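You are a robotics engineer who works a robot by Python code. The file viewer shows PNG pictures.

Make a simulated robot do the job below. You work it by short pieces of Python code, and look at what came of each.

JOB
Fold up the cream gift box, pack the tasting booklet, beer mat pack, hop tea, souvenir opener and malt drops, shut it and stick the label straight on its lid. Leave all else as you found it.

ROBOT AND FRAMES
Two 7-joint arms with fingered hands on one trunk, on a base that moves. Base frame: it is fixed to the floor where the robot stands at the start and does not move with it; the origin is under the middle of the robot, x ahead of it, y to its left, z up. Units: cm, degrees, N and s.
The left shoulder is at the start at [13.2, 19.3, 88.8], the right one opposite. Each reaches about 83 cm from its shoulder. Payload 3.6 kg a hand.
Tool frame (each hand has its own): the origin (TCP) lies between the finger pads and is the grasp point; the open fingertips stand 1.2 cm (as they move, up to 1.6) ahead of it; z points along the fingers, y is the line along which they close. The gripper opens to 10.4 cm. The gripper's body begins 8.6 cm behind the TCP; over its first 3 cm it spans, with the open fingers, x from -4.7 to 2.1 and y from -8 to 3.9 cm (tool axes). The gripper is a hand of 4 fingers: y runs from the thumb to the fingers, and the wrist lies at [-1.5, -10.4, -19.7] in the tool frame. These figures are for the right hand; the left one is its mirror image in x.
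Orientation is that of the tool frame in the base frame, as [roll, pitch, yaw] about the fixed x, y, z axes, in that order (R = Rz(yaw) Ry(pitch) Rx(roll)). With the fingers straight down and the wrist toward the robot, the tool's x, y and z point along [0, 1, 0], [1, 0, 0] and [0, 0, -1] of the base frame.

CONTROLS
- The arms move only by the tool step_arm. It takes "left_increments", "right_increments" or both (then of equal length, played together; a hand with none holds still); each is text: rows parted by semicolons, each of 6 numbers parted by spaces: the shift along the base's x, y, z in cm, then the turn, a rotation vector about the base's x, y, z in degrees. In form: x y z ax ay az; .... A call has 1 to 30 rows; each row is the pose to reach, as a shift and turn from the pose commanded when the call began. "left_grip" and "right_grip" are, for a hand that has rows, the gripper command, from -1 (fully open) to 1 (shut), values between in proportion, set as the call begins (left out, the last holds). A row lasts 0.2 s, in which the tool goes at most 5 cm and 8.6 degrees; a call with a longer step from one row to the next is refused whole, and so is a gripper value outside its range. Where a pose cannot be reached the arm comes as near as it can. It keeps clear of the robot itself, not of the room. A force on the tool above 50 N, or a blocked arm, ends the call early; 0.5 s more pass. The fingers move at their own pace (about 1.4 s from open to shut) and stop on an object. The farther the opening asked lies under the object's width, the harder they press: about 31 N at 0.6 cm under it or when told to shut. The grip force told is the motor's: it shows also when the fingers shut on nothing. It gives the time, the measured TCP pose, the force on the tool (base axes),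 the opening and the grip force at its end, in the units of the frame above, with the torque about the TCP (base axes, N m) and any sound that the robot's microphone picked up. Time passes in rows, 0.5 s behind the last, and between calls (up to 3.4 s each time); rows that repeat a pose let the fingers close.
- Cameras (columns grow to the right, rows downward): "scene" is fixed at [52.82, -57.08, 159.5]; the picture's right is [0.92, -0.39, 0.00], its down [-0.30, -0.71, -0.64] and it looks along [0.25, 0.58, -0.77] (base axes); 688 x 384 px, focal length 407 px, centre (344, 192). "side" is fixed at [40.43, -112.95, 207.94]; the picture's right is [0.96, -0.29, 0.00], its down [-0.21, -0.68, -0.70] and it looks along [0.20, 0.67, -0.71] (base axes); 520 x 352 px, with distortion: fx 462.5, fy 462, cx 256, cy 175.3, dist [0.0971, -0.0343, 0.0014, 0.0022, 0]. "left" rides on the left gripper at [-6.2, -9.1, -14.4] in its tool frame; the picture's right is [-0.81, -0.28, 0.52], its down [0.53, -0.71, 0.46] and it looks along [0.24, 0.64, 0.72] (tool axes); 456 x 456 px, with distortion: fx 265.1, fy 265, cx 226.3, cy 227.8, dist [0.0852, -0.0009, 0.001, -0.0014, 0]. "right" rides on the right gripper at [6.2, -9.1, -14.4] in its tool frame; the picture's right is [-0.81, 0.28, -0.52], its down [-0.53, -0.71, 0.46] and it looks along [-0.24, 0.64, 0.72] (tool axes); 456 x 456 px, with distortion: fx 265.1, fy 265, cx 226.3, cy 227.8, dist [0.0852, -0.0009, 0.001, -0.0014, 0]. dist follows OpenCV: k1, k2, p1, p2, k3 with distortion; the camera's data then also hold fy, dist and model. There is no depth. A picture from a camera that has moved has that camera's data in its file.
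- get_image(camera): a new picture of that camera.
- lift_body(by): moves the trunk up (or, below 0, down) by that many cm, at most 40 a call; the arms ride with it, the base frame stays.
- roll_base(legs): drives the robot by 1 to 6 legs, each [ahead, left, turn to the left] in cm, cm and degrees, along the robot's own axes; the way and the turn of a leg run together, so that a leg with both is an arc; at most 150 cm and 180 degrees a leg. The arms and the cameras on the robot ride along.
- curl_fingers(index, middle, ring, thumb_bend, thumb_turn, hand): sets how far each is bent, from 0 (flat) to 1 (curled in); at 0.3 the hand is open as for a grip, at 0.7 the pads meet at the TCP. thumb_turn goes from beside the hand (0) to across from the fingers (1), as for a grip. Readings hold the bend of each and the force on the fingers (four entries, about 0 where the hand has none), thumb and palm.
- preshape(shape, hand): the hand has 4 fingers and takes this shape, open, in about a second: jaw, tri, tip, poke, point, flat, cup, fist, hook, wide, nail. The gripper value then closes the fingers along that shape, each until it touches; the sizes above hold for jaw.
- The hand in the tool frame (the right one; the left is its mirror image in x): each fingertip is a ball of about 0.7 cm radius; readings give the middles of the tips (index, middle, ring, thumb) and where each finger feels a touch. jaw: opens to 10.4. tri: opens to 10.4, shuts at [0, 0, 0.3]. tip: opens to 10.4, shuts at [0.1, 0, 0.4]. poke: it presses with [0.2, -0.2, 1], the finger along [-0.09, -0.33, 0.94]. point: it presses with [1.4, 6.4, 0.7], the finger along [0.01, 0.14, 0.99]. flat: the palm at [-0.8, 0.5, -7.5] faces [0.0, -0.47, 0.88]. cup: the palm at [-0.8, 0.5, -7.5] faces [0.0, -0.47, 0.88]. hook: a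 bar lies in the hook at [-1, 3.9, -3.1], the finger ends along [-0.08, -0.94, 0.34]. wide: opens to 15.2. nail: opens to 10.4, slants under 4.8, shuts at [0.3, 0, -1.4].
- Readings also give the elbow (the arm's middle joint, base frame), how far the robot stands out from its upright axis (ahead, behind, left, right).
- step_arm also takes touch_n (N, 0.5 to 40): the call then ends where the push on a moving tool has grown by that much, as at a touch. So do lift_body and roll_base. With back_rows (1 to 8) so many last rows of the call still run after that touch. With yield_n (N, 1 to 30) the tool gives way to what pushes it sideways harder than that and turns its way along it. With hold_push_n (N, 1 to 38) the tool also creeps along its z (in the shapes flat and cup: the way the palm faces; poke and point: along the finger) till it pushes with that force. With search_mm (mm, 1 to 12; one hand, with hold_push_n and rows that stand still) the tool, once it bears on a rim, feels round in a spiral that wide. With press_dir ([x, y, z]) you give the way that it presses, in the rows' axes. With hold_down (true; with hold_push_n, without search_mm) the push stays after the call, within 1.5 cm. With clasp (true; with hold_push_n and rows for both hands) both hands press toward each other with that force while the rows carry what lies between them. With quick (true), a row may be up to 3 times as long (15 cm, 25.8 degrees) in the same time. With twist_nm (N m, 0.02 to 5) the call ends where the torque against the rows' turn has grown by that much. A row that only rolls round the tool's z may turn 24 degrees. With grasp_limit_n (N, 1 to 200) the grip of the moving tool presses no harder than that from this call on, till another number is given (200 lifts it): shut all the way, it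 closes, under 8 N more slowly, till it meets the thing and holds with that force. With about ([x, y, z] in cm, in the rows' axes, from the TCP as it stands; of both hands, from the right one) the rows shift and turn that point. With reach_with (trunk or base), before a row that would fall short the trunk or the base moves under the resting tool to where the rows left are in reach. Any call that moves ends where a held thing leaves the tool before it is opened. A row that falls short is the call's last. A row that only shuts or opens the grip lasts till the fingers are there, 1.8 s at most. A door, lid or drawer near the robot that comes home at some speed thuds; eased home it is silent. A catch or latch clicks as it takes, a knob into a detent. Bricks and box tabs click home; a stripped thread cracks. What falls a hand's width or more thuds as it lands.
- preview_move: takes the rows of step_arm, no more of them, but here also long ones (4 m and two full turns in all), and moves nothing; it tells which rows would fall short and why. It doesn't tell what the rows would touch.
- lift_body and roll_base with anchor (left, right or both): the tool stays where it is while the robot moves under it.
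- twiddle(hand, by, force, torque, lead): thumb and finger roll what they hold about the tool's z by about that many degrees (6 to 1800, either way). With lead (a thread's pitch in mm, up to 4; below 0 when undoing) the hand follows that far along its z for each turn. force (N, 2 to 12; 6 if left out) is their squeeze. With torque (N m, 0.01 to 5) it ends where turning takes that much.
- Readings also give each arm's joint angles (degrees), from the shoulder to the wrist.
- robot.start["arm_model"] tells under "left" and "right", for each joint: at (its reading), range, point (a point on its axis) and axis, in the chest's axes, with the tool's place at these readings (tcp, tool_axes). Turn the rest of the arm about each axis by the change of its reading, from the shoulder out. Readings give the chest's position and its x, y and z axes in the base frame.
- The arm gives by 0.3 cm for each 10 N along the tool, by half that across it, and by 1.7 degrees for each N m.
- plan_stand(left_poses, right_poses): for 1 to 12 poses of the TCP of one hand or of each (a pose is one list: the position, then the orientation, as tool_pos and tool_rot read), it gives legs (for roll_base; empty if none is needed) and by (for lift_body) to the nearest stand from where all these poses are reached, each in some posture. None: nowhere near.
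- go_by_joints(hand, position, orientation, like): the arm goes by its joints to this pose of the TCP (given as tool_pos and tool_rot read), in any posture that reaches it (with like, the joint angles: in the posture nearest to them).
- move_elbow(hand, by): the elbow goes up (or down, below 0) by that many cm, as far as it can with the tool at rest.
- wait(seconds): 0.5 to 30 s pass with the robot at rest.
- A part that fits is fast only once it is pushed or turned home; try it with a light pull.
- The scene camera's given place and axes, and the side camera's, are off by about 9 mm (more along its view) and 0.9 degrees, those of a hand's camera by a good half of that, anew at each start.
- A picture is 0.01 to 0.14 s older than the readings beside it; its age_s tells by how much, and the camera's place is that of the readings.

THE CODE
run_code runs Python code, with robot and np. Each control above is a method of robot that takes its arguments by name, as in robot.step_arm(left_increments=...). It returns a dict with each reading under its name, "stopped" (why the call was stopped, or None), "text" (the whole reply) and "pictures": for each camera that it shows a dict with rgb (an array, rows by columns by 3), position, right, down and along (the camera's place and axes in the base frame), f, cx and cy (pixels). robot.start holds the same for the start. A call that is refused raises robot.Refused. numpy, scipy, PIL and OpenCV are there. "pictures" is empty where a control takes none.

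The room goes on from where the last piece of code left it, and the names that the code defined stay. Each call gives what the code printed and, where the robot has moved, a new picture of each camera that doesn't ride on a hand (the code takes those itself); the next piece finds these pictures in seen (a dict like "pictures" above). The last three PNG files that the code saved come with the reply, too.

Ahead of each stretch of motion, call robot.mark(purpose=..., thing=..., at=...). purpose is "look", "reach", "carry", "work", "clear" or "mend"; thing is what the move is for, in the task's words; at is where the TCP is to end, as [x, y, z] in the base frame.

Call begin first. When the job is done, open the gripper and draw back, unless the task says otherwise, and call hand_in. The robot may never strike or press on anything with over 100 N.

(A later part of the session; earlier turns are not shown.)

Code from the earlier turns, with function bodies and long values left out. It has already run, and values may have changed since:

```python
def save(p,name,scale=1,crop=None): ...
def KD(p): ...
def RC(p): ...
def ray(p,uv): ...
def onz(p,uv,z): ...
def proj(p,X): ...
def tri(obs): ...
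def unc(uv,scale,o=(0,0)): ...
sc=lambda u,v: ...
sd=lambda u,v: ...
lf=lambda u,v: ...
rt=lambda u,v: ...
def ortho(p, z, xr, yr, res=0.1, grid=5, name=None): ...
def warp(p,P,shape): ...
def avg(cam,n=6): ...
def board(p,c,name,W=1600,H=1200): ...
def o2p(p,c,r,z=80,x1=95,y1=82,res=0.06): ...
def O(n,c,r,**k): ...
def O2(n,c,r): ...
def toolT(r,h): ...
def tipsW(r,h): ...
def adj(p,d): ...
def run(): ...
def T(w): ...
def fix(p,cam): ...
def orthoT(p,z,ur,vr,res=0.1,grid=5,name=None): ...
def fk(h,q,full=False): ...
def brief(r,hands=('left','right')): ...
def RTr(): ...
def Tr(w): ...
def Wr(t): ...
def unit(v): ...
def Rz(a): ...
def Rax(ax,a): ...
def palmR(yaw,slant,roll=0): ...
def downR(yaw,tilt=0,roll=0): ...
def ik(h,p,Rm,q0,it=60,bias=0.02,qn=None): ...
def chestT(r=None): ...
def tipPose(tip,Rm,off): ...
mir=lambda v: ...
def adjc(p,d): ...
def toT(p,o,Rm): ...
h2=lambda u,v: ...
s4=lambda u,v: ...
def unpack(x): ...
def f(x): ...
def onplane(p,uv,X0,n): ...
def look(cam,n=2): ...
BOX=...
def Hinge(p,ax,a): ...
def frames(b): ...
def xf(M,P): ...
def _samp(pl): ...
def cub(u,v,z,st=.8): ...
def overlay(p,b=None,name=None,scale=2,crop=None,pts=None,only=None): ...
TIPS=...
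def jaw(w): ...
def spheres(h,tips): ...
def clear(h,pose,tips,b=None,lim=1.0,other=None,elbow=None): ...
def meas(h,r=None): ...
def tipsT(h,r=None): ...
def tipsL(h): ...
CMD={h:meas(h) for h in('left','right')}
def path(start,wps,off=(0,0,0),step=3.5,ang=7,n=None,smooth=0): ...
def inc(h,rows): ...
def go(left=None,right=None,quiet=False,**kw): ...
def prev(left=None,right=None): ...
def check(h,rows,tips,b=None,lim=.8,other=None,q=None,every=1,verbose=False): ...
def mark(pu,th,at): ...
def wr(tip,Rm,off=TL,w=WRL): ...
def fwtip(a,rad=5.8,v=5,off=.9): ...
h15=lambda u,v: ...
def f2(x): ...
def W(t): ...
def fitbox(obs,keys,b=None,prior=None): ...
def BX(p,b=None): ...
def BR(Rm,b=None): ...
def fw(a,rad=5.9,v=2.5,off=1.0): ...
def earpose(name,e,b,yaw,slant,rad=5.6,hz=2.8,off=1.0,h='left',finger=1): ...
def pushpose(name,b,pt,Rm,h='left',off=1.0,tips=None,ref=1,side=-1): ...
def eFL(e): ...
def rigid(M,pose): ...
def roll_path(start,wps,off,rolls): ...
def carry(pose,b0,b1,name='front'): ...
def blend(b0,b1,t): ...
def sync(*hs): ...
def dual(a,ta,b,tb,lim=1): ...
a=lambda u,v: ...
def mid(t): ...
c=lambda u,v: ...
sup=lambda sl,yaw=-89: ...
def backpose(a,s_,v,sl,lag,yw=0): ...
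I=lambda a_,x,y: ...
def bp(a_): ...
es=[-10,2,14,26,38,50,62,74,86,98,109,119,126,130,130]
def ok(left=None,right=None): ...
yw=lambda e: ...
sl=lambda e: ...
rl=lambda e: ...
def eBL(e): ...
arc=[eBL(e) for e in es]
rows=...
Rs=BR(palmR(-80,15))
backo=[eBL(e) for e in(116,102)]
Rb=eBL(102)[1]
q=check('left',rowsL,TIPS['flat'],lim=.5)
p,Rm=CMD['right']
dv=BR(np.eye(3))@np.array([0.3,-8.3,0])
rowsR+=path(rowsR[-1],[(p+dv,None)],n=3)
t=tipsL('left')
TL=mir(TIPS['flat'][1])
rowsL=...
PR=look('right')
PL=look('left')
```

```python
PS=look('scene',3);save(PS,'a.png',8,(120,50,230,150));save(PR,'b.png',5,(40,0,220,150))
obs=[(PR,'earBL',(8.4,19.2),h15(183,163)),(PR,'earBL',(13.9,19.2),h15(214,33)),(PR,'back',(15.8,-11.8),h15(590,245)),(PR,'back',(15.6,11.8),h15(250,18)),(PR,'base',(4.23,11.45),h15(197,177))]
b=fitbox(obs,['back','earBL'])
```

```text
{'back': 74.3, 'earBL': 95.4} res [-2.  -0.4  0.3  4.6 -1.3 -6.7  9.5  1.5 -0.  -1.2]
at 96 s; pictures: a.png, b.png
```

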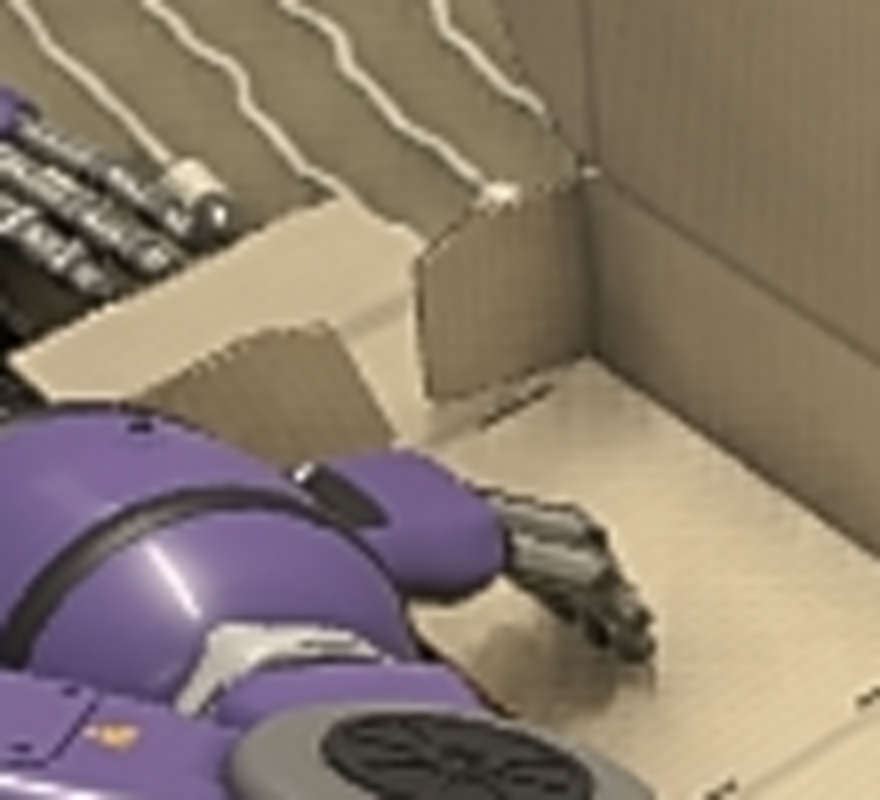

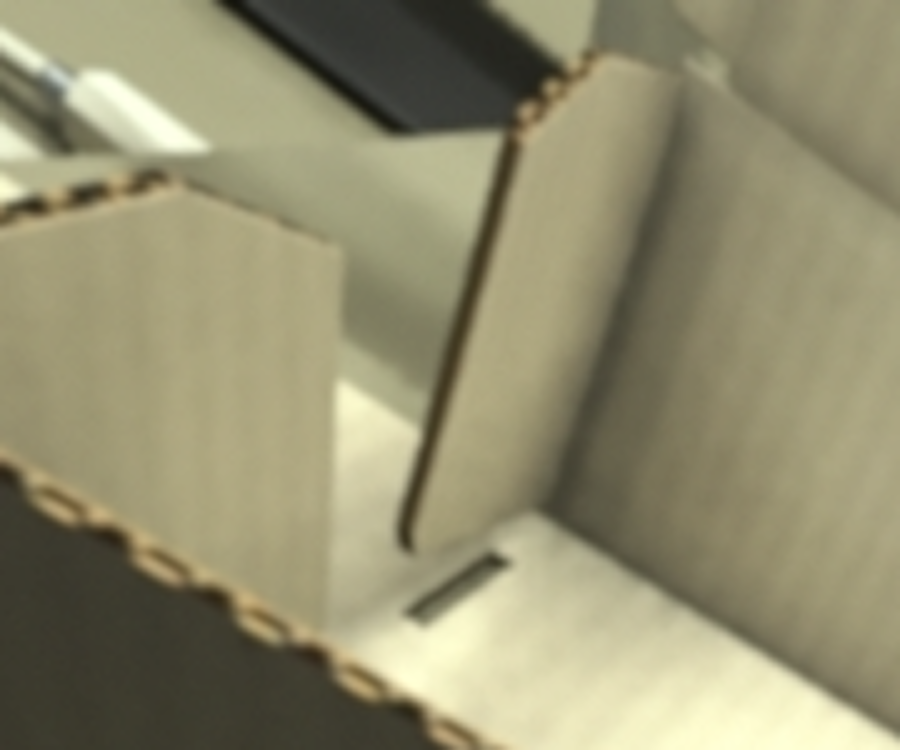

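```python
a=lambda u,v:unc((u,v),5,(40,0));c=lambda u,v:unc((u,v),8,(120,50))
obs=[(PR,'earBL',(8.4,19.2),a(408,548)),(PR,'earBL',(13.9,19.2),a(512,138)),(PR,'earBL',(15.2,16.85),a(596,55)),(PR,'back',(15.7,11.7),a(682,77)),(PR,'base',(8,11.7),a(540,512)),(PR,'earFL',(-13.9,19.2),a(342,250)),(PR,'earFL',(-15.2,16.85),a(178,182)),(PR,'base',(4.23,11.45),a(458,588)),(PR,'front',((-15.75,11),(-15.75,1)),a(260,622)),
(PS,'back',(15.7,11.7),c(591,172)),(PS,'base',(8,11.7),c(591,355)),(PS,'earBL',(8.4,19.2),c(430,403)),(PS,'earBL',(13.9,19.2),c(418,262)),(PS,'earFL',(-13.9,19.2),c(325,321)),(PS,'earFL',(-15.2,16.85),c(262,326)),(PS,'s2L',(7.3,28.2),c(338,196)),(PS,'s2L',(-7.3,28.2),c(8,360))]
b=fitbox(obs,['u','v','yaw','back','earBL','front','earFL'])
overlay(PS,dict(b,lid=-8),'a.png',4,(120,0,320,200));
```

```text
{'u': -3.6, 'v': -1.2, 'yaw': 8.5, 'back': 75.7, 'earBL': 95.1, 'front': 82.9, 'earFL': 93.2} res [-0.4 -0.3  0.5  1.  -0.6 -1.3  0.6 -4.1  0.5 -2.  -3.3  1.1 -0.2  0.9  1.1 -1.9  0.6  0.3 -0.8  1.7 -0.2  1.5 -0.2  1.1  0.1  1.3  1.  -0.1  1.4  0.7  0.1
  0.7  0.8]
at 96 s; pictures: a.png
```

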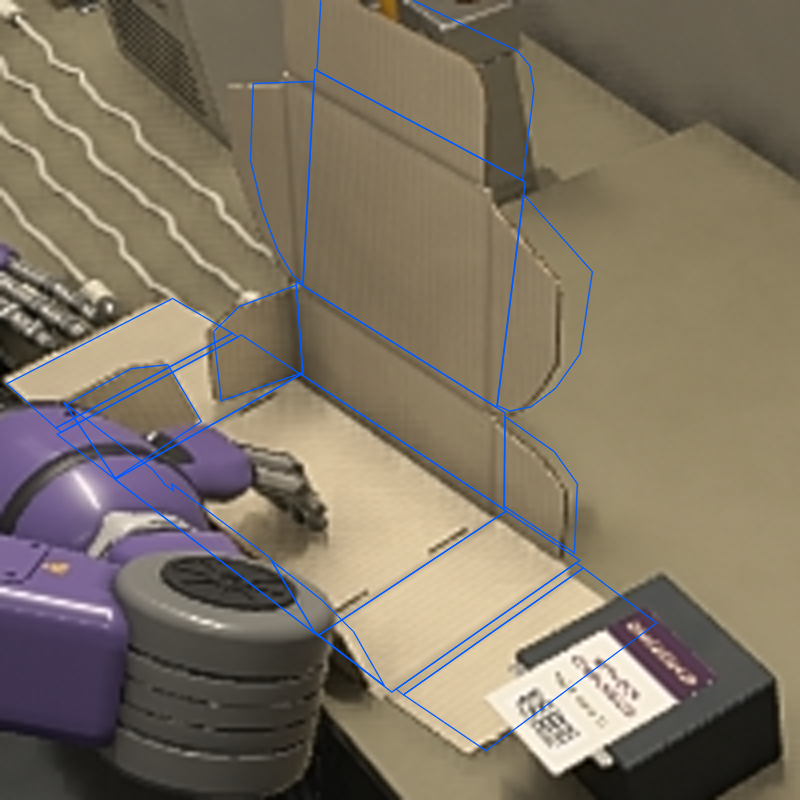

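```python
BOX.update(u=-3.75,v=-1.2,yaw=8.1,back=79,lid=-3,front=83,earFL=93,earBL=93)
Rs=BR(palmR(-82,15));Rs2=BR(palmR(-85,20))
def ow(a,rad=6.0,Rm=None,u=0.0): return pushpose('outL',dict(BOX,outL=a),(u,12.05+rad),Rm if Rm is not None else Rs2)
p35=ow(35,6.2,Rs)
rows=path(CMD['left'],[(BX([0.3,29.3,-1.35]),Rs),(BX([0.3,26.3,-1.3]),Rs),(BX([0.2,25,1.0]),Rs),(BX([0.1,21.5,2.3]),Rs),(p35[0]+p35[1]@TL,Rs)],off=TL,step=1.2)
rows+=[ow(a_,rd,BR(palmR(-83-(a_-35)/30,15+(a_-35)/12))) for a_,rd in[(45,6.1),(55,6),(65,5.9),(74,5.8),(82,5.7),(89,5.6),(94,5.6),(94,5.6),(94,5.6)]]
q=check('left',rows[-9:],TIPS['flat'],[dict(BOX,outL=a_) for a_ in(45,55,65,74,82,89,94,94,94)],lim=.2,other=(meas('right'),tipsL('right')));print(len(rows))
mark('work','cream gift box: fold up the left side wall',rows[-1][0])
r=go(rows);print(xf(np.linalg.inv(frames(BOX)['base']),tipsT('left')))
PR=look('right');PS=look('scene');b=dict(BOX,outL=90);overlay(PR,b,'a.png',2,(0,0,300,250));overlay(PS,b,'b.png',6,(120,40,250,160));
```

```text
8 [-8.6 20.   0.1] {}  [ 44.  66. -33. 106. 118. -51. -74.]
21
   left err [-0.05  0.17  0.42] 0.9
t=100.3 stopped=None
 L T=[-8.66 20.2   0.49] F=[-1.2   6.47  1.9 ] w=0.0 g=0.0 q=[ 43.  67. -31. 106. 119. -50. -74.] ff=[0.0, 6.5, 0.1, 0.0, 0.1, 0.1]
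 R T=[-11.04  -3.58   0.73] F=[-7.47 -2.03 23.9 ] w=9.5 g=0.1 q=[  96.   42. -102.  138.   15.  -82.   98.] ff=[0.1, 23.9, 0.1, 0.1, 0.1, 0.0]
 left_mean force: [-2.62, 5.46, 0.6]
 left_touch: [None, [0.63, 11.84, -2.4], None, None]
 right_mean force: [-6.02, -5.01, 23.96]
 right_touch: [None, [-1.63, 6.19, 1.27], None, None]
 left joints allow a turn about the tool's z of: [150.0, -30.0]
[[-2.33 13.8   5.86]
 [ 0.   12.65  6.85]
 [ 2.09 14.04  5.79]
 [-5.59 17.88  6.9 ]]
at 100 s; pictures: scene, side, a.png, b.png
```

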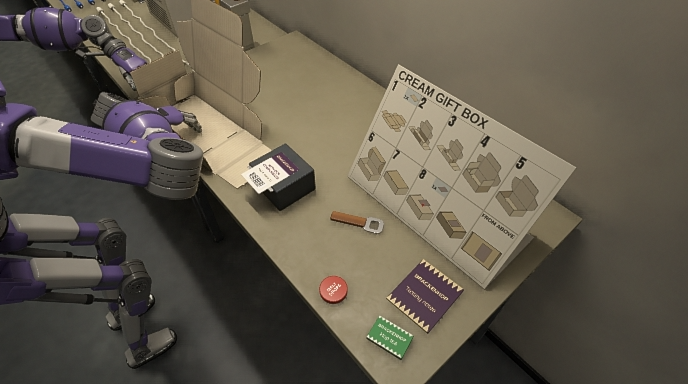

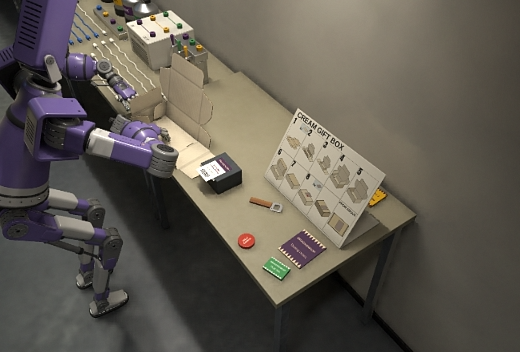

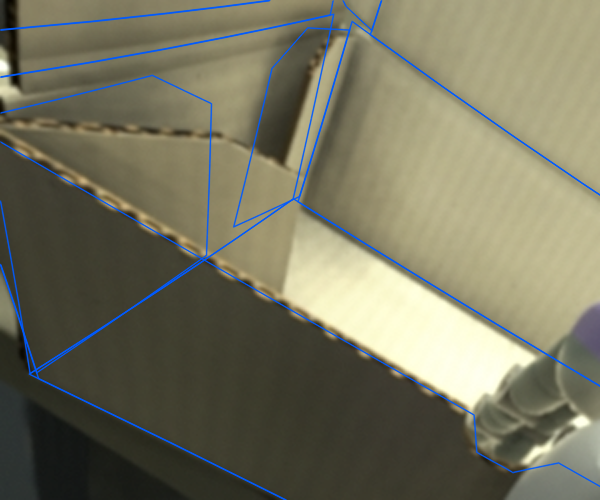

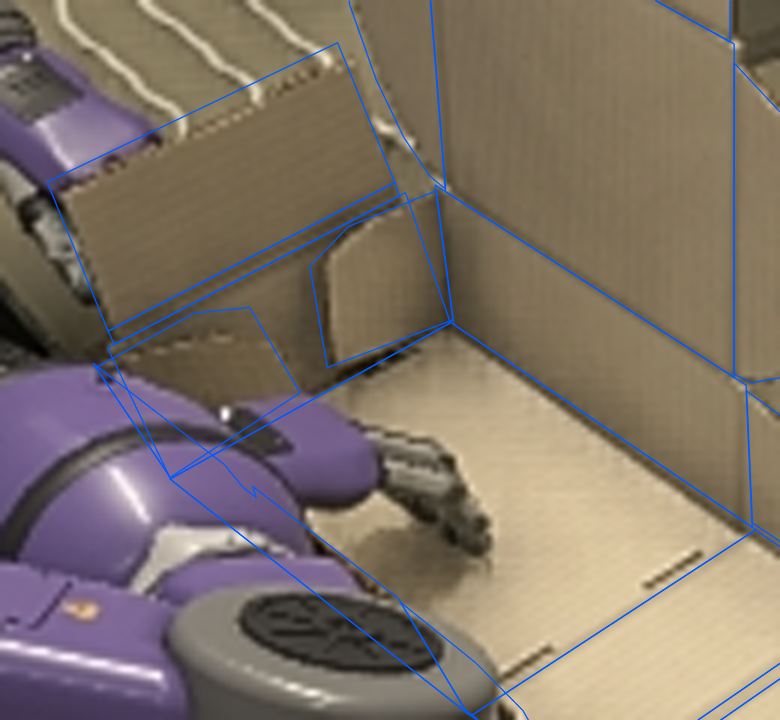

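```python
rows=[ow(a_,rd,Rs2) for a_,rd in[(84,5.7),(72,5.8),(60,5.9),(48,6)]]
rows+=path(rows[-1],[(BX([-.2,21,5]),BR(palmR(-86,15))),(BX([-.5,24.5,8]),BR(palmR(-88,8))),(BX([-.5,26,12.5]),BR(palmR(-88,2)))],off=TL,step=2.6,smooth=1)
b50=dict(BOX,outL=50)
check('left',rows[3:],TIPS['flat'],b50,lim=.6);print(clear('left',rows[-1],TIPS['open'],b50,3))
mark('clear','cream gift box: left side wall',rows[-1][0])
r=go(rows,quiet=True)
r=robot.preshape(shape='jaw',hand='left');brief(r)
PR=look('right');PS=look('scene');PL=look('left');overlay(PR,b50,'a.png',2,(0,0,300,250));overlay(PS,b50,'b.png',6,(110,40,240,160));overlay(PL,b50,'c.png',2,(130,0,456,260));
```

```text
0 [-9.2 24.1 -1.8] {'outL': ('mid', 0.5)}  
    6 [-10.1  31.2   4.4] {}  [  33.   70.  -17.   83.  149.  -77. -103.]
{'table2': ('th', 2.5)}
   left err [ 0.05 -0.02  0.24] 0.4
t=104.1 stopped=None
 L T=[-10.07  31.14   4.58] F=[ 0.45 -0.25 -0.1 ] w=9.78 g=0.1 q=[  31.   68.  -13.   84.  147.  -78. -101.] ff=[0.1, 0.0, 0.0, 0.0, 0.0, 0.0]
 R T=[-11.07  -3.67   0.8 ] F=[-5.63 -1.88 24.4 ] w=9.5 g=0.0 q=[  96.   42. -102.  138.   15.  -82.   98.] ff=[0.0, 23.4, 0.1, 0.0, 0.0, 0.1]
 right_touch: [None, [-1.42, 6.18, 1.12], None, None]
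at 104 s; pictures: scene, side, a.png, b.png, c.png
```

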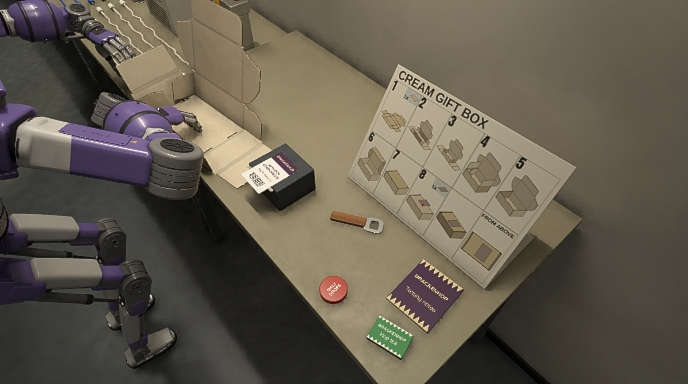

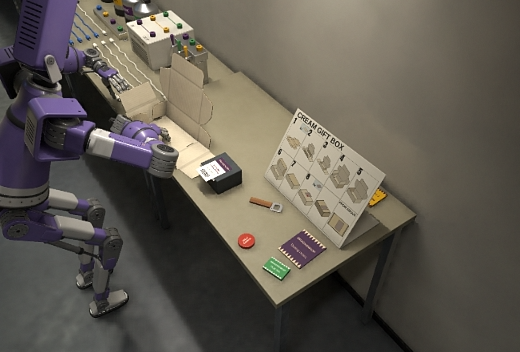

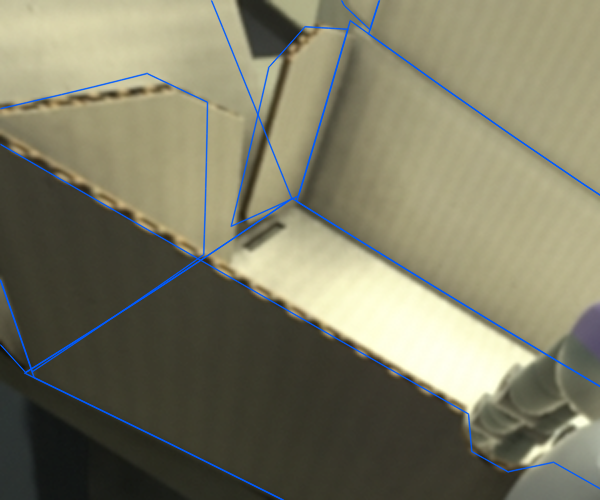

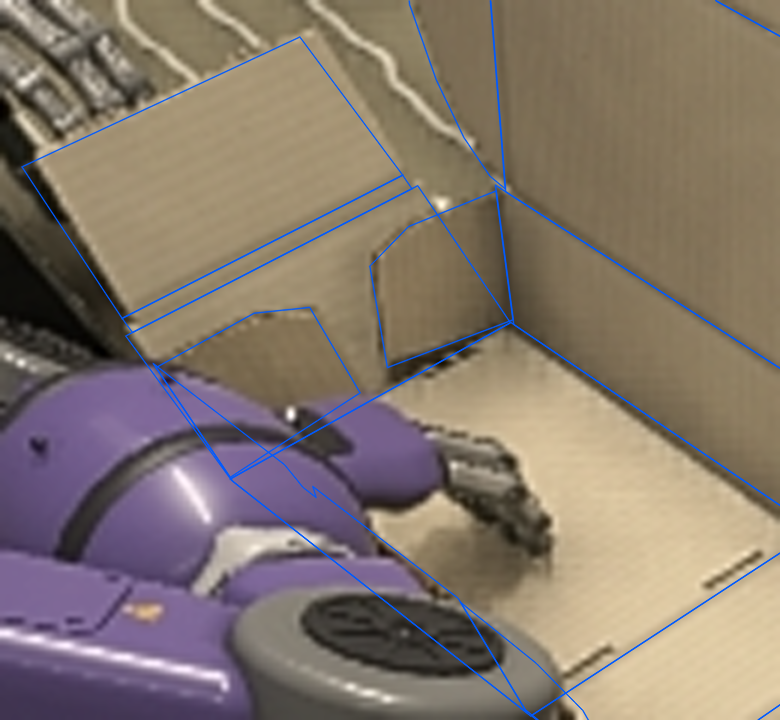

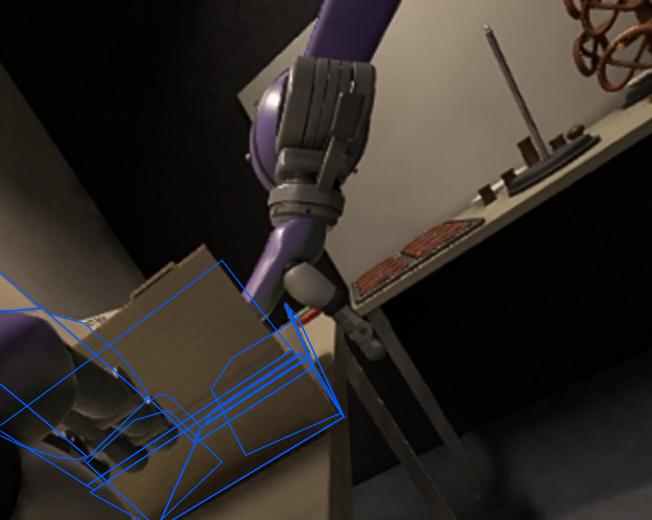

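```python
BOX.update(outL=53,s1L=2,s2L=2,earFL=100,earBL=97)
def jawT(w):
    t=jaw(w);t[:,2]+=.35*np.sin(np.pi*np.clip(w/10.4,0,1));return t
def rollpose(out,gam,phi,w,s_=4.5,off=.85,side='L',u=0.3):
    g=1 if side=='L' else -1;h='left' if g>0 else 'right'
    s1=min(gam*.55,90);b=dict(BOX,**{'out'+side:out,'s1'+side:s1,'s2'+side:gam-s1})
    Rm=BR(downR(-90*g,phi))
    return pushpose('s2'+side,b,(u,g*(20.55+s_)),Rm,h=h,off=off,tips=jawT(w)),b
seq=[(53,4,55,2.6),(58,8,55,1.2),(66,13,54,1.0),(74,18,51,.9),(82,24,47,.85),(88,31,43,.85),(90,43,39,.8),(90,56,35,.8),(89,69,32,.75),(88,82,30,.7),(88,95,28,.7),(88,106,27,.7),(88,116,26,.7)]
PB=[rollpose(o_,g_,ph,5.6,off=of) for o_,g_,ph,of in seq]
arc=[p for p,b in PB];pre=path(CMD['left'],[arc[0]],step=2.5)
q=check('left',pre,jawT(8),lim=.6)
check('left',arc,jawT(5.6),[b for p,b in PB],q=q,lim=.6,other=(meas('right'),tipsL('right')),verbose=True)
print(clear('right',meas('right'),tipsL('right'),PB[-3][1],2),len(pre))
```

```text
3 [-8.  22.8  6.7] {}  [  37.   56.  -16.   84.  151.  -78. -100.]
    0 [-8.  22.8  6.7] {}  [  37.   56.  -16.   84.  151.  -78. -100.]
    1 [-7.6 20.5  8.4] {'s2L': ('mid', 0.5)}  [ 38.  56. -17.  89. 150. -73. -97.]
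    2 [-7.3 18.4  9.6] {'s2L': ('mid', 0.3)}  [ 39.  56. -18.  94. 149. -69. -94.]
    3 [-7.  16.3 10.5] {'s2L': ('mid', 0.2)}  [ 42.  57. -20.  99. 145. -63. -90.]
    4 [-6.7 14.1 10.9] {'s2L': ('mid', 0.2)}  [ 46.  58. -24. 103. 140. -58. -84.]
    5 [-6.5 12.3 11. ] {'s2L': ('mid', 0.2)}  [ 50.  58. -28. 106. 135. -55. -78.]
    6 [-6.3 11.  10.7] {'s2L': ('mid', 0.1)}  [ 54.  58. -33. 108. 129. -52. -72.]
    7 [-6.2 10.2 10.2] {'s2L': ('mid', 0.1)}  [ 58.  58. -36. 109. 124. -51. -67.]
    8 [-6.1  9.8  9.5] {'s2L': ('mid', 0.1)}  [ 61.  58. -39. 110. 120. -51. -63.]
    9 [-6.1  9.5  8.7] {'s2L': ('mid', 0.0)}  [ 62.  57. -41. 110. 117. -51. -61.]
    10 [-6.   9.2  7.7] {'outL': ('th', 0.5), 's2L': ('mid', 0.0)}  [ 63.  57. -43. 110. 114. -50. -59.]
    11 [-6.   9.2  6.8] {'outL': ('th', 0.5), 's2L': ('mid', 0.0)}  [ 63.  56. -44. 110. 113. -50. -59.]
    12 [-6.1  9.3  6. ] {'s2L': ('mid', 0.0)}  [ 63.  56. -44. 109. 112. -50. -59.]
{'base': ('mid', 0.1), 'front': ('palm', 0.9), 'table': ('mid', 0.4)} 4
at 104 s; pictures: none, as the robot has not moved
```

```python
rows=pre+arc+[arc[-1]]*2
mark('work','cream gift box: roll the left inner panel over',rows[-1][0])
r=go(rows,left_grip=-0.08,grasp_limit_n=15);print(xf(np.linalg.inv(frames(BOX)['base']),tipsT('left')))
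b=PB[-1][1];PR=look('right');PS=look('scene');PL=look('left');overlay(PR,b,'a.png',2,(0,0,300,250));overlay(PS,b,'b.png',6,(110,40,240,160));overlay(PL,b,'c.png',2,(130,100,456,400));
```

```text
left err [-0.02 -0.1   0.99] 1.6
t=108.7 stopped=None
 L T=[-6.07  9.22  7.04] F=[-2.2   3.32 15.6 ] w=5.67 g=0.1 q=[ 56.  51. -33. 110. 107. -56. -56.] ff=[1.2, 14.3, 0.0, 0.0, 0.1, 0.0]
 R T=[-11.11  -3.68   0.76] F=[-4.82 -1.62 22.9 ] w=9.5 g=0.2 q=[  96.   42. -102.  138.   15.  -82.   98.] ff=[0.0, 22.4, 0.1, 0.0, 0.0, 0.0]
 left_mean force: [-2.2, 2.64, 15.8]
 left_touch: [[-0.66, 3.21, 0.92], [1.04, 3.59, 1.06], None, None]
 right_mean force: [-3.78, -3.37, 22.09]
 right_touch: [None, [-1.48, 6.31, 1.07], None, None]
 left joints allow a turn about the tool's z of: [150.0, -180.0]
[[-1.46  7.27  8.4 ]
 [ 0.25  7.2   8.45]
 [ 1.93  7.4   8.74]
 [-0.91 13.76  5.08]]
at 109 s; pictures: scene, side, a.png, b.png, c.png
```

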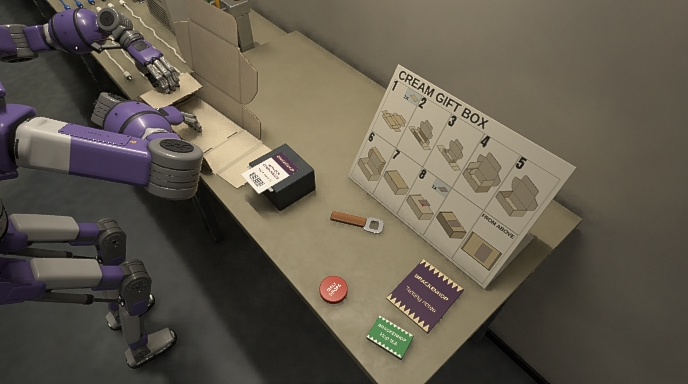

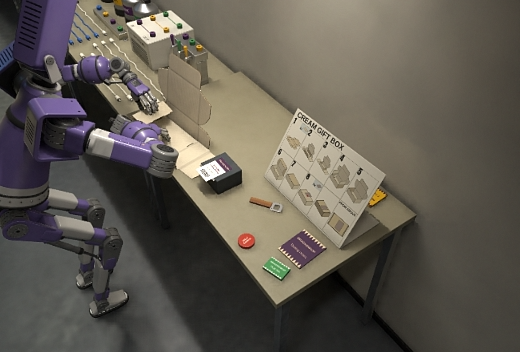

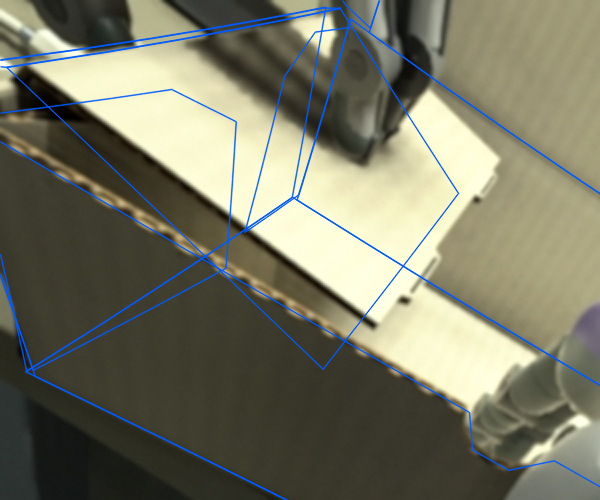

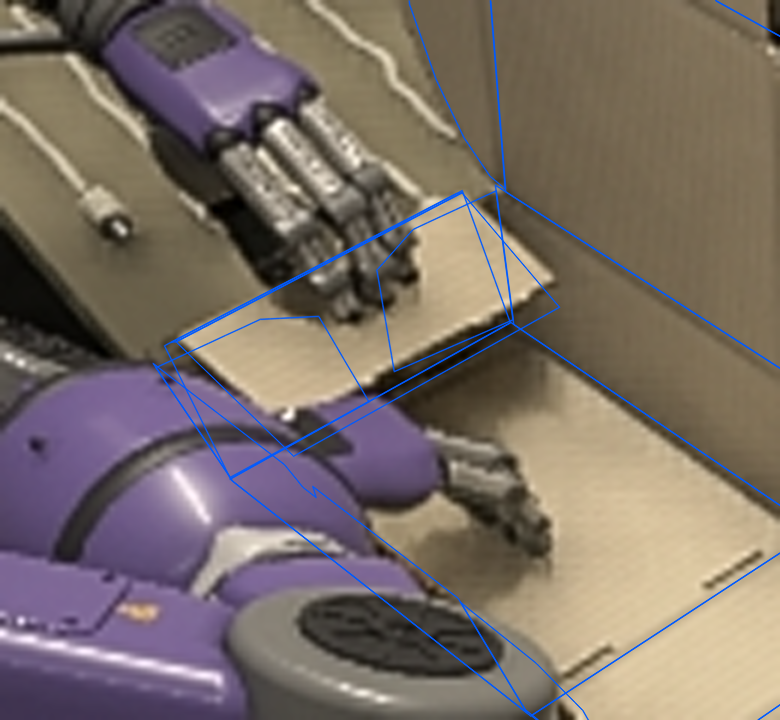

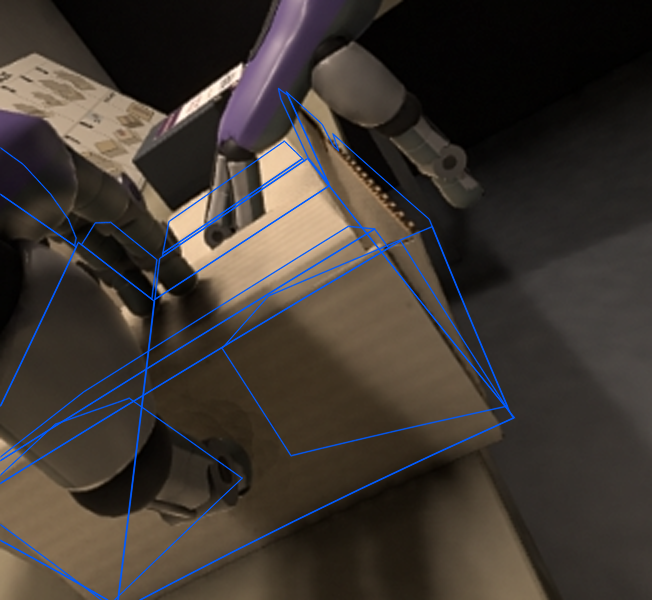

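```python
save(PR,'a.png',5,(0,0,250,190));save(PL,'b.png',6,(250,120,400,330))
```

```text
at 109 s; pictures: a.png, b.png
```

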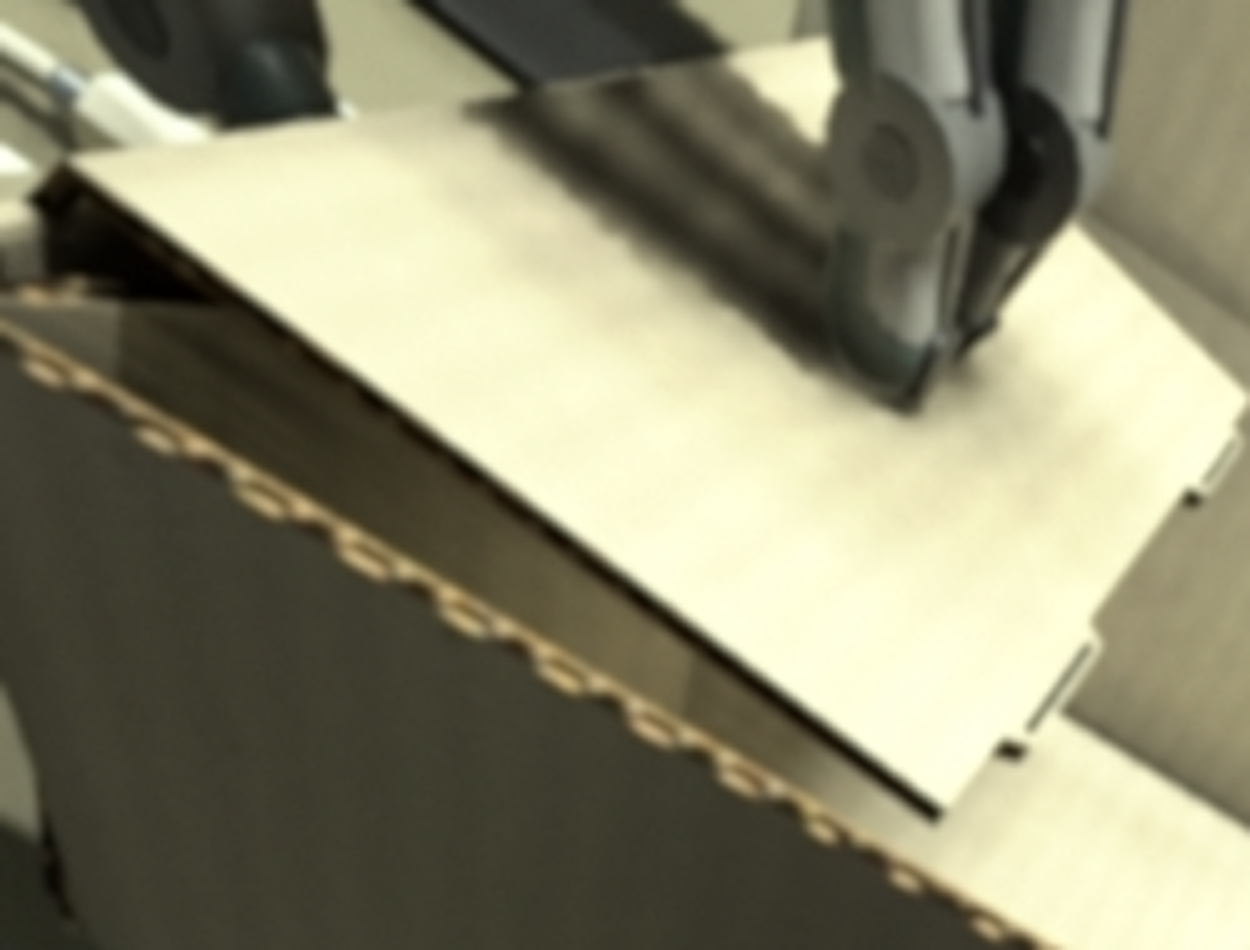

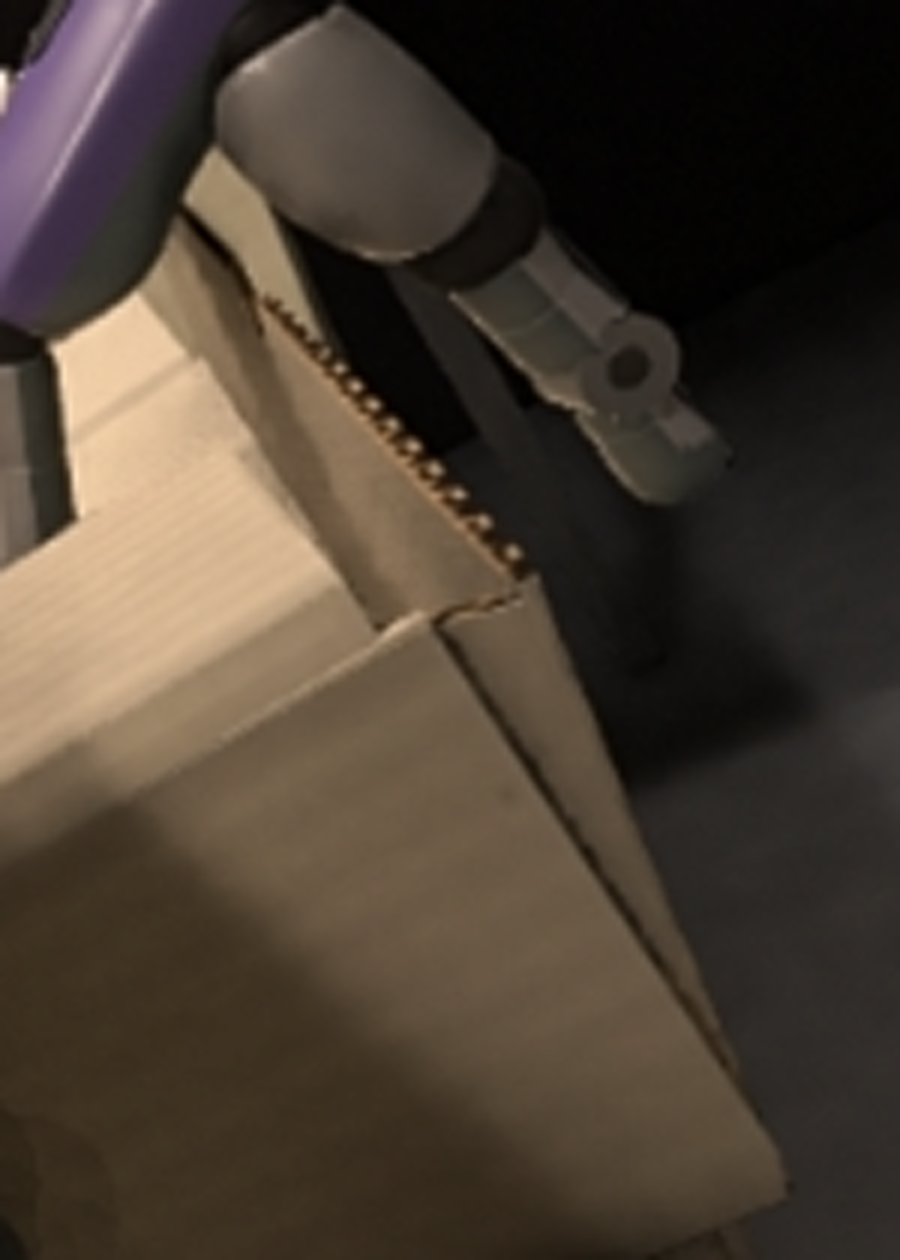

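```python
a=lambda u,v:unc((u,v),5,(0,0));c=lambda u,v:unc((u,v),6,(250,120))
obs=[(PR,'earFL',((-8.4,19.2),(-13.9,19.2)),a(690,675)),(PR,'earFL',((-15.5,11.8),(-15.2,16.85)),a(200,301)),(PR,'s2L',(-7.75,20.55),a(70,160)),(PR,'s2L',(-7.35,28.2),a(940,812)),(PR,'s2L',(7.35,28.2),a(1248,395)),(PR,'front',((-15.75,11),(-15.75,1)),a(560,668)),
(PL,'outL',(-8.1,19.8),c(430,615)),(PL,'outL',(-8.1,12.05),c(785,1180)),(PL,'front',(-15.7,11.8),c(528,580)),(PL,'s2L',(-7.75,20.55),c(340,575)),(PL,'s2L',(-7.35,28.2),c(200,357))]
b=fitbox(obs,['u','v','front','earFL','outL','s1L','s2L'],dict(BOX,outL=90,s1L=45,s2L=45,earFL=120))
overlay(PS,b,'a.png',6,(110,40,240,160));
```

```text
{'u': -3.4, 'v': -1.0, 'front': 82.9, 'earFL': 117.5, 'outL': 91.0, 's1L': 50.0, 's2L': 48.8} res [ 0.3 -0.9  3.  -0.3  0.7 -2.3 -2.3 -0.5 -4.4  0.   0.2  0.8 -3.   1.1 -1.2  2.1 -0.1  3.  16. ]
at 109 s; pictures: a.png
```

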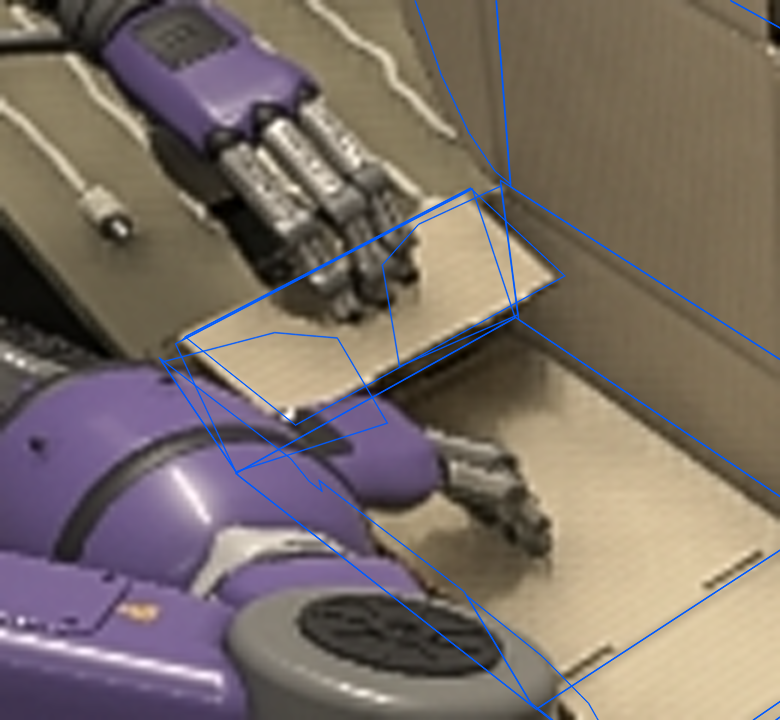

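```python
c0=PB[-1][0];Rb_=BR(np.eye(3));print(CMD['left'][0]-c0[0])
def rel(dv,dz,base=c0): return (base[0]+Rb_@np.array([0,dv,dz]),base[1])
rows=[rel(0.2,.5),rel(.9,.8),rel(1.7,.9),rel(2.4,1.0),rel(3.0,1.05),rel(3.0,1.05),rel(3.0,1.05)]
mark('mend','cream gift box: draw the left ears back',rows[-1][0])
r=go(rows);print(xf(np.linalg.inv(frames(BOX)['base']),tipsT('left')))
PR=look('right');PL=look('left');save(PR,'a.png',3,(0,0,250,190));save(PL,'b.png',3,(220,100,430,330))
```

```text
[0. 0. 0.]
   left err [-0.1  -0.12  0.37] 0.5
t=110.6 stopped=None
 L T=[-6.57 12.17  7.47] F=[-0.13 -4.37  4.6 ] w=5.63 g=0.2 q=[ 54.  56. -31. 110. 111. -58. -60.] ff=[0.3, 5.1, 0.0, 0.0, 0.1, 0.1]
 R T=[-11.05  -3.68   0.8 ] F=[-3.8  -1.73 24.  ] w=9.5 g=0.0 q=[  96.   42. -102.  138.   15.  -82.   97.] ff=[0.1, 23.0, 0.1, 0.0, 0.0, 0.0]
 left_mean force: [1.42, -3.08, 5.45]
 left_touch: [[-0.6, 3.32, 0.91], [1.22, 3.52, 1.22], None, None]
 right_mean force: [-3.64, -2.5, 22.85]
 right_touch: [None, [-1.42, 6.19, 1.13], None, None]
 left joints allow a turn about the tool's z of: [150.0, -180.0]
[[-1.5  10.33  8.64]
 [ 0.15 10.22  8.74]
 [ 1.86 10.35  9.09]
 [-0.99 16.78  5.56]]
at 111 s; pictures: scene, side, a.png, b.png
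```

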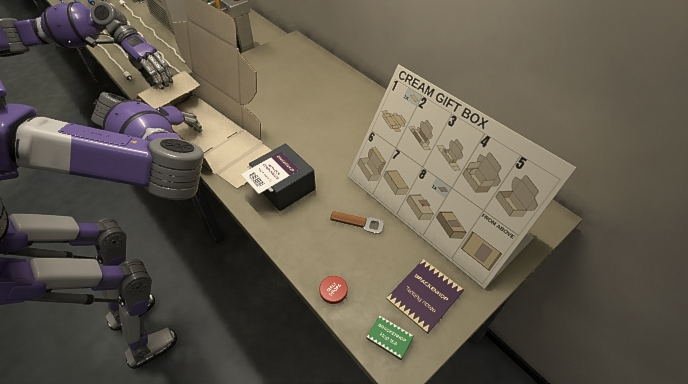

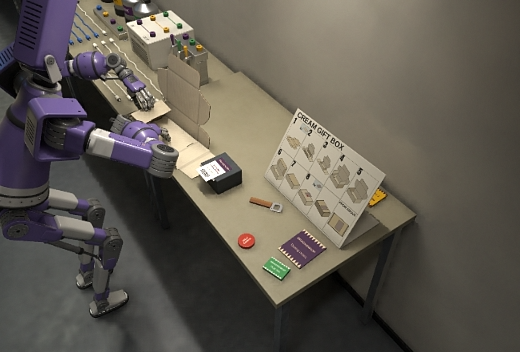

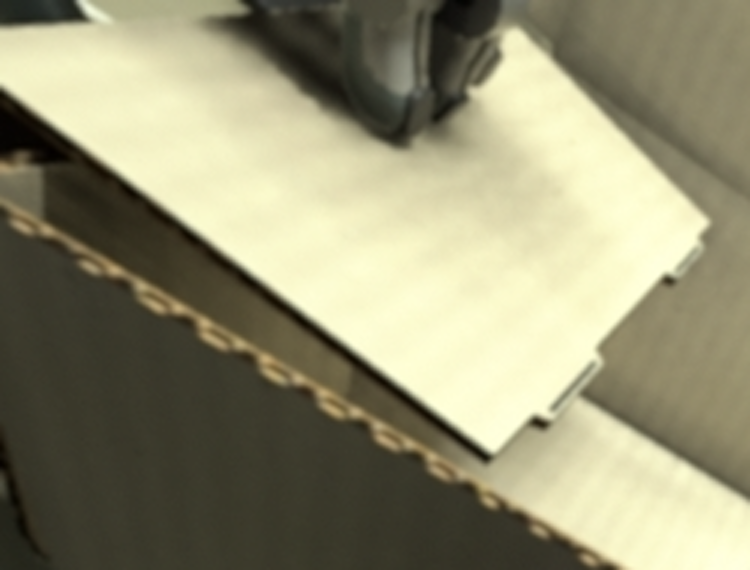

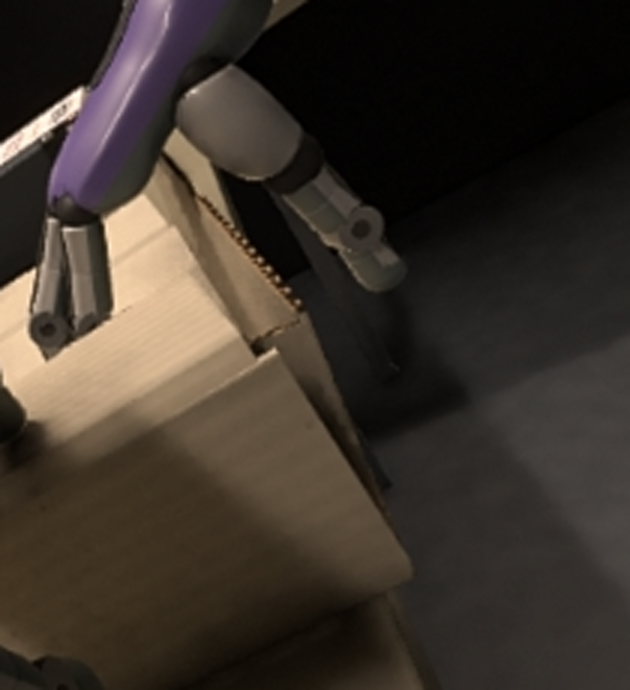

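```python
a=lambda u,v:unc((u,v),3,(0,0));c=lambda u,v:unc((u,v),3,(220,100))
obs=[(PR,'earFL',((-8.4,19.2),(-13.9,19.2)),a(352,378)),(PR,'earFL',((-15.5,11.8),(-15.2,16.85)),a(70,163)),(PR,'s2L',(-7.35,28.2),a(491,455)),(PR,'s2L',(7.35,28.2),a(710,223)),(PR,'front',((-15.75,11),(-15.75,1)),a(335,402)),(PR,'s2L',((-7.75,20.55),(7.75,20.55)),a(100,25)),
(PL,'outL',(-8.1,19.8),c(276,348)),(PL,'outL',(-8.1,12.05),c(412,578)),(PL,'front',(-15.7,11.8),c(303,312)),(PL,'s2L',(-7.75,20.55),c(243,338)),(PL,'s2L',(-7.35,28.2),c(193,265))]
b=fitbox(obs,['u','v','front','earFL','outL','s1L','s2L'],dict(BOX,outL=80,s1L=45,s2L=45,earFL=110))
```

```text
{'u': -3.3, 'v': -1.0, 'front': 82.5, 'earFL': 101.8, 'outL': 82.4, 's1L': 54.3, 's2L': 54.5} res [ 0.3 -1.6  1.3 -0.  -2.4 -0.3 -2.6  0.1  0.8  0.5 -0.3 -6.2  1.1 -1.7  0.4 -2.5 -1.5  5.3]
at 111 s; pictures: none, as the robot has not moved
```

```python
def fpose(x,z,phi,w,side='L',u=0.3):
    g=1 if side=='L' else -1;Rm=BR(downR(-90*g,phi));o=jawT(w)[1];o=mir(o) if g>0 else o
    return (BX([u,g*(12.05-x),z])-Rm@o,Rm)
gripw=lambda w:float(np.clip(1-2*w/10.4,-1,1))
print(tipsL('left'),jawT(5.6))
tgt=fpose(2.0,9.7,22,2.9)
print(xf(np.linalg.inv(frames(BOX)['base']),tgt[0]+np.array([mir(t) for t in jawT(2.9)])@tgt[1].T))
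rows=path(CMD['left'],[tgt],n=3)+[tgt]*6
mark('mend','cream gift box: free the left ears',tgt[0])
r=go(rows,left_grip=gripw(2.9));print(xf(np.linalg.inv(frames(BOX)['base']),tipsT('left')))
PR=look('right');PL=look('left');save(PR,'a.png',3,(0,0,250,190));save(PL,'b.png',3,(220,100,430,330))
```

```text
[[ 0.59  3.48  0.43]
 [-1.06  3.62  0.38]
 [-2.77  3.66  0.01]
 [ 0.08 -3.67  0.3 ]] [[ 0.63  3.47  0.67]
 [-1.1   3.5   0.75]
 [-2.75  3.57  0.35]
 [ 0.   -3.55  0.59]]
[[-1.41 10.08  9.73]
 [ 0.3  10.05  9.7 ]
 [ 1.93 10.12 10.1 ]
 [-0.8  14.15  8.18]]
   left err [-0.08  0.2   0.57] 0.3
t=113.2 stopped=None
 L T=[-6.35 11.06 10.09] F=[-1.25  3.65 10.6 ] w=3.14 g=0.0 q=[ 62.  55. -34. 113. 105. -60. -48.] ff=[0.7, 0.0, 0.0, 0.1, 10.8, 0.0]
 R T=[-11.06  -3.68   0.76] F=[-3.6  -2.42 22.4 ] w=9.52 g=0.0 q=[  96.   42. -102.  138.   15.  -82.   97.] ff=[0.0, 22.2, 0.0, 0.1, 0.1, 0.1]
 left_mean force: [-0.99, 0.88, 5.3]
 left_touch: [[-0.95, 2.41, 1.13], None, None, [0.03, -2.94, 1.25]]
 right_mean force: [-3.54, -2.7, 22.97]
 right_touch: [None, [-1.56, 6.2, 1.08], None, None]
 left joints allow a turn about the tool's z of: [160.0, -170.0]
[[-1.4  10.19 10.57]
 [ 0.26 10.34 10.53]
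 [ 1.96 10.41 10.98]
 [-0.88 14.76  8.93]]
at 113 s; pictures: scene, side, a.png, b.png
```

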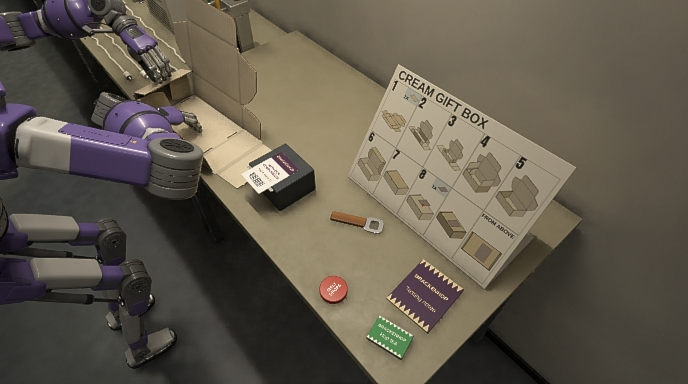

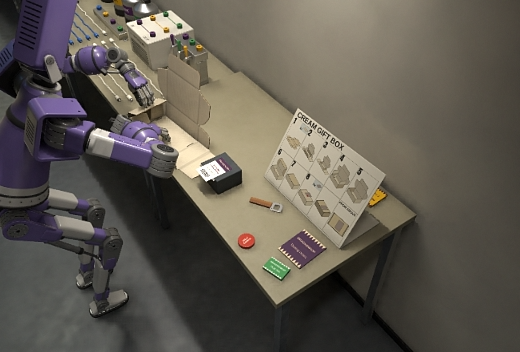

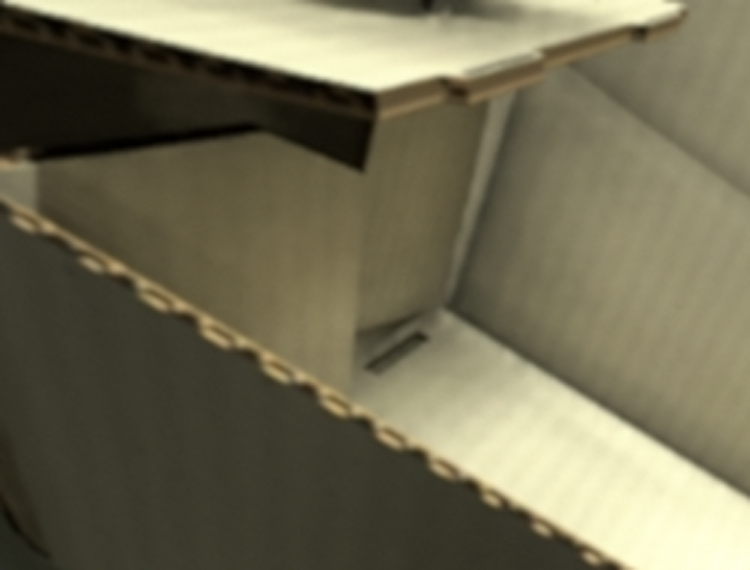

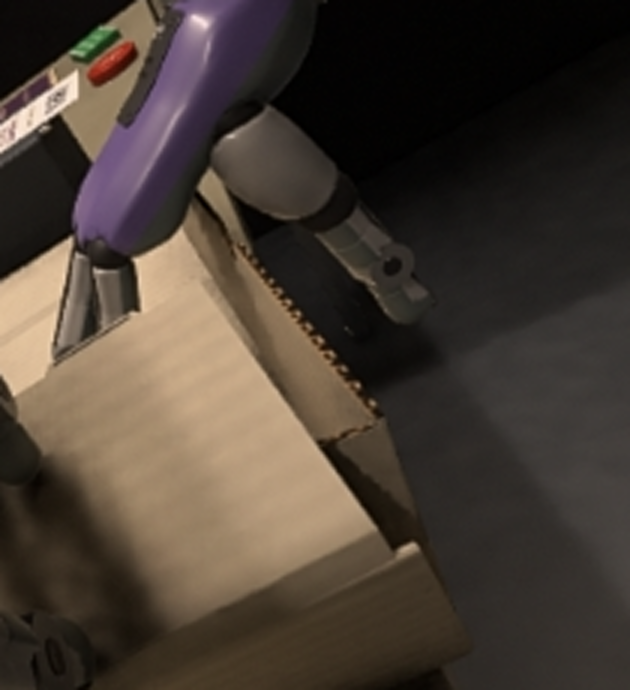

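```python
obs=[(PR,'earFL',(-13.9,19.2),a(365,172)),(PR,'earFL',(-15.2,16.85),a(255,128)),(PR,'s2L',(-7.35,28.2),a(378,98)),(PR,'s2L',(7.35,28.2),a(685,6)),(PR,'front',((-15.75,11),(-15.75,1)),a(335,402)),(PR,'base',(4.23,11.45),a(397,352)),(PR,'back',(15.7,11.7),a(530,45)),(PR,'earBL',((8.4,19.2),(13.9,19.2)),a(360,330)),
(PL,'outL',(-8.1,19.8),c(416,545)),(PL,'outL',(-8.1,12.05),c(470,650)),(PL,'front',(-15.7,11.8),c(384,417)),(PL,'s2L',(-7.75,20.55),c(372,537)),(PL,'s2L',(-7.35,28.2),c(207,280))]
b=fitbox(obs[:7]+obs[8:],['u','v','front','back','earFL','outL','s1L','s2L'],dict(BOX,outL=70,s1L=40,s2L=40,earFL=100))
print(tipsL('left'))
```

```text
{'u': -3.4, 'v': -0.8, 'front': 81.3, 'back': 63.9, 'earFL': 104.0, 'outL': 68.5, 's1L': 46.7, 's2L': 45.9} res [-0.7  1.1  0.8 -1.5  0.4  0.2 -1.7 -0.9 -0.7 -1.8 -5.5  2.8 -0.5 -0.1  0.3 -0.3 -2.   1.9 -0.6  1.  -5.3 -4.8  1.8]
[[ 0.56  2.32  0.41]
 [-1.1   2.18  0.4 ]
 [-2.8   2.28 -0.04]
 [ 0.02 -2.53  0.23]]
at 113 s; pictures: none, as the robot has not moved
```

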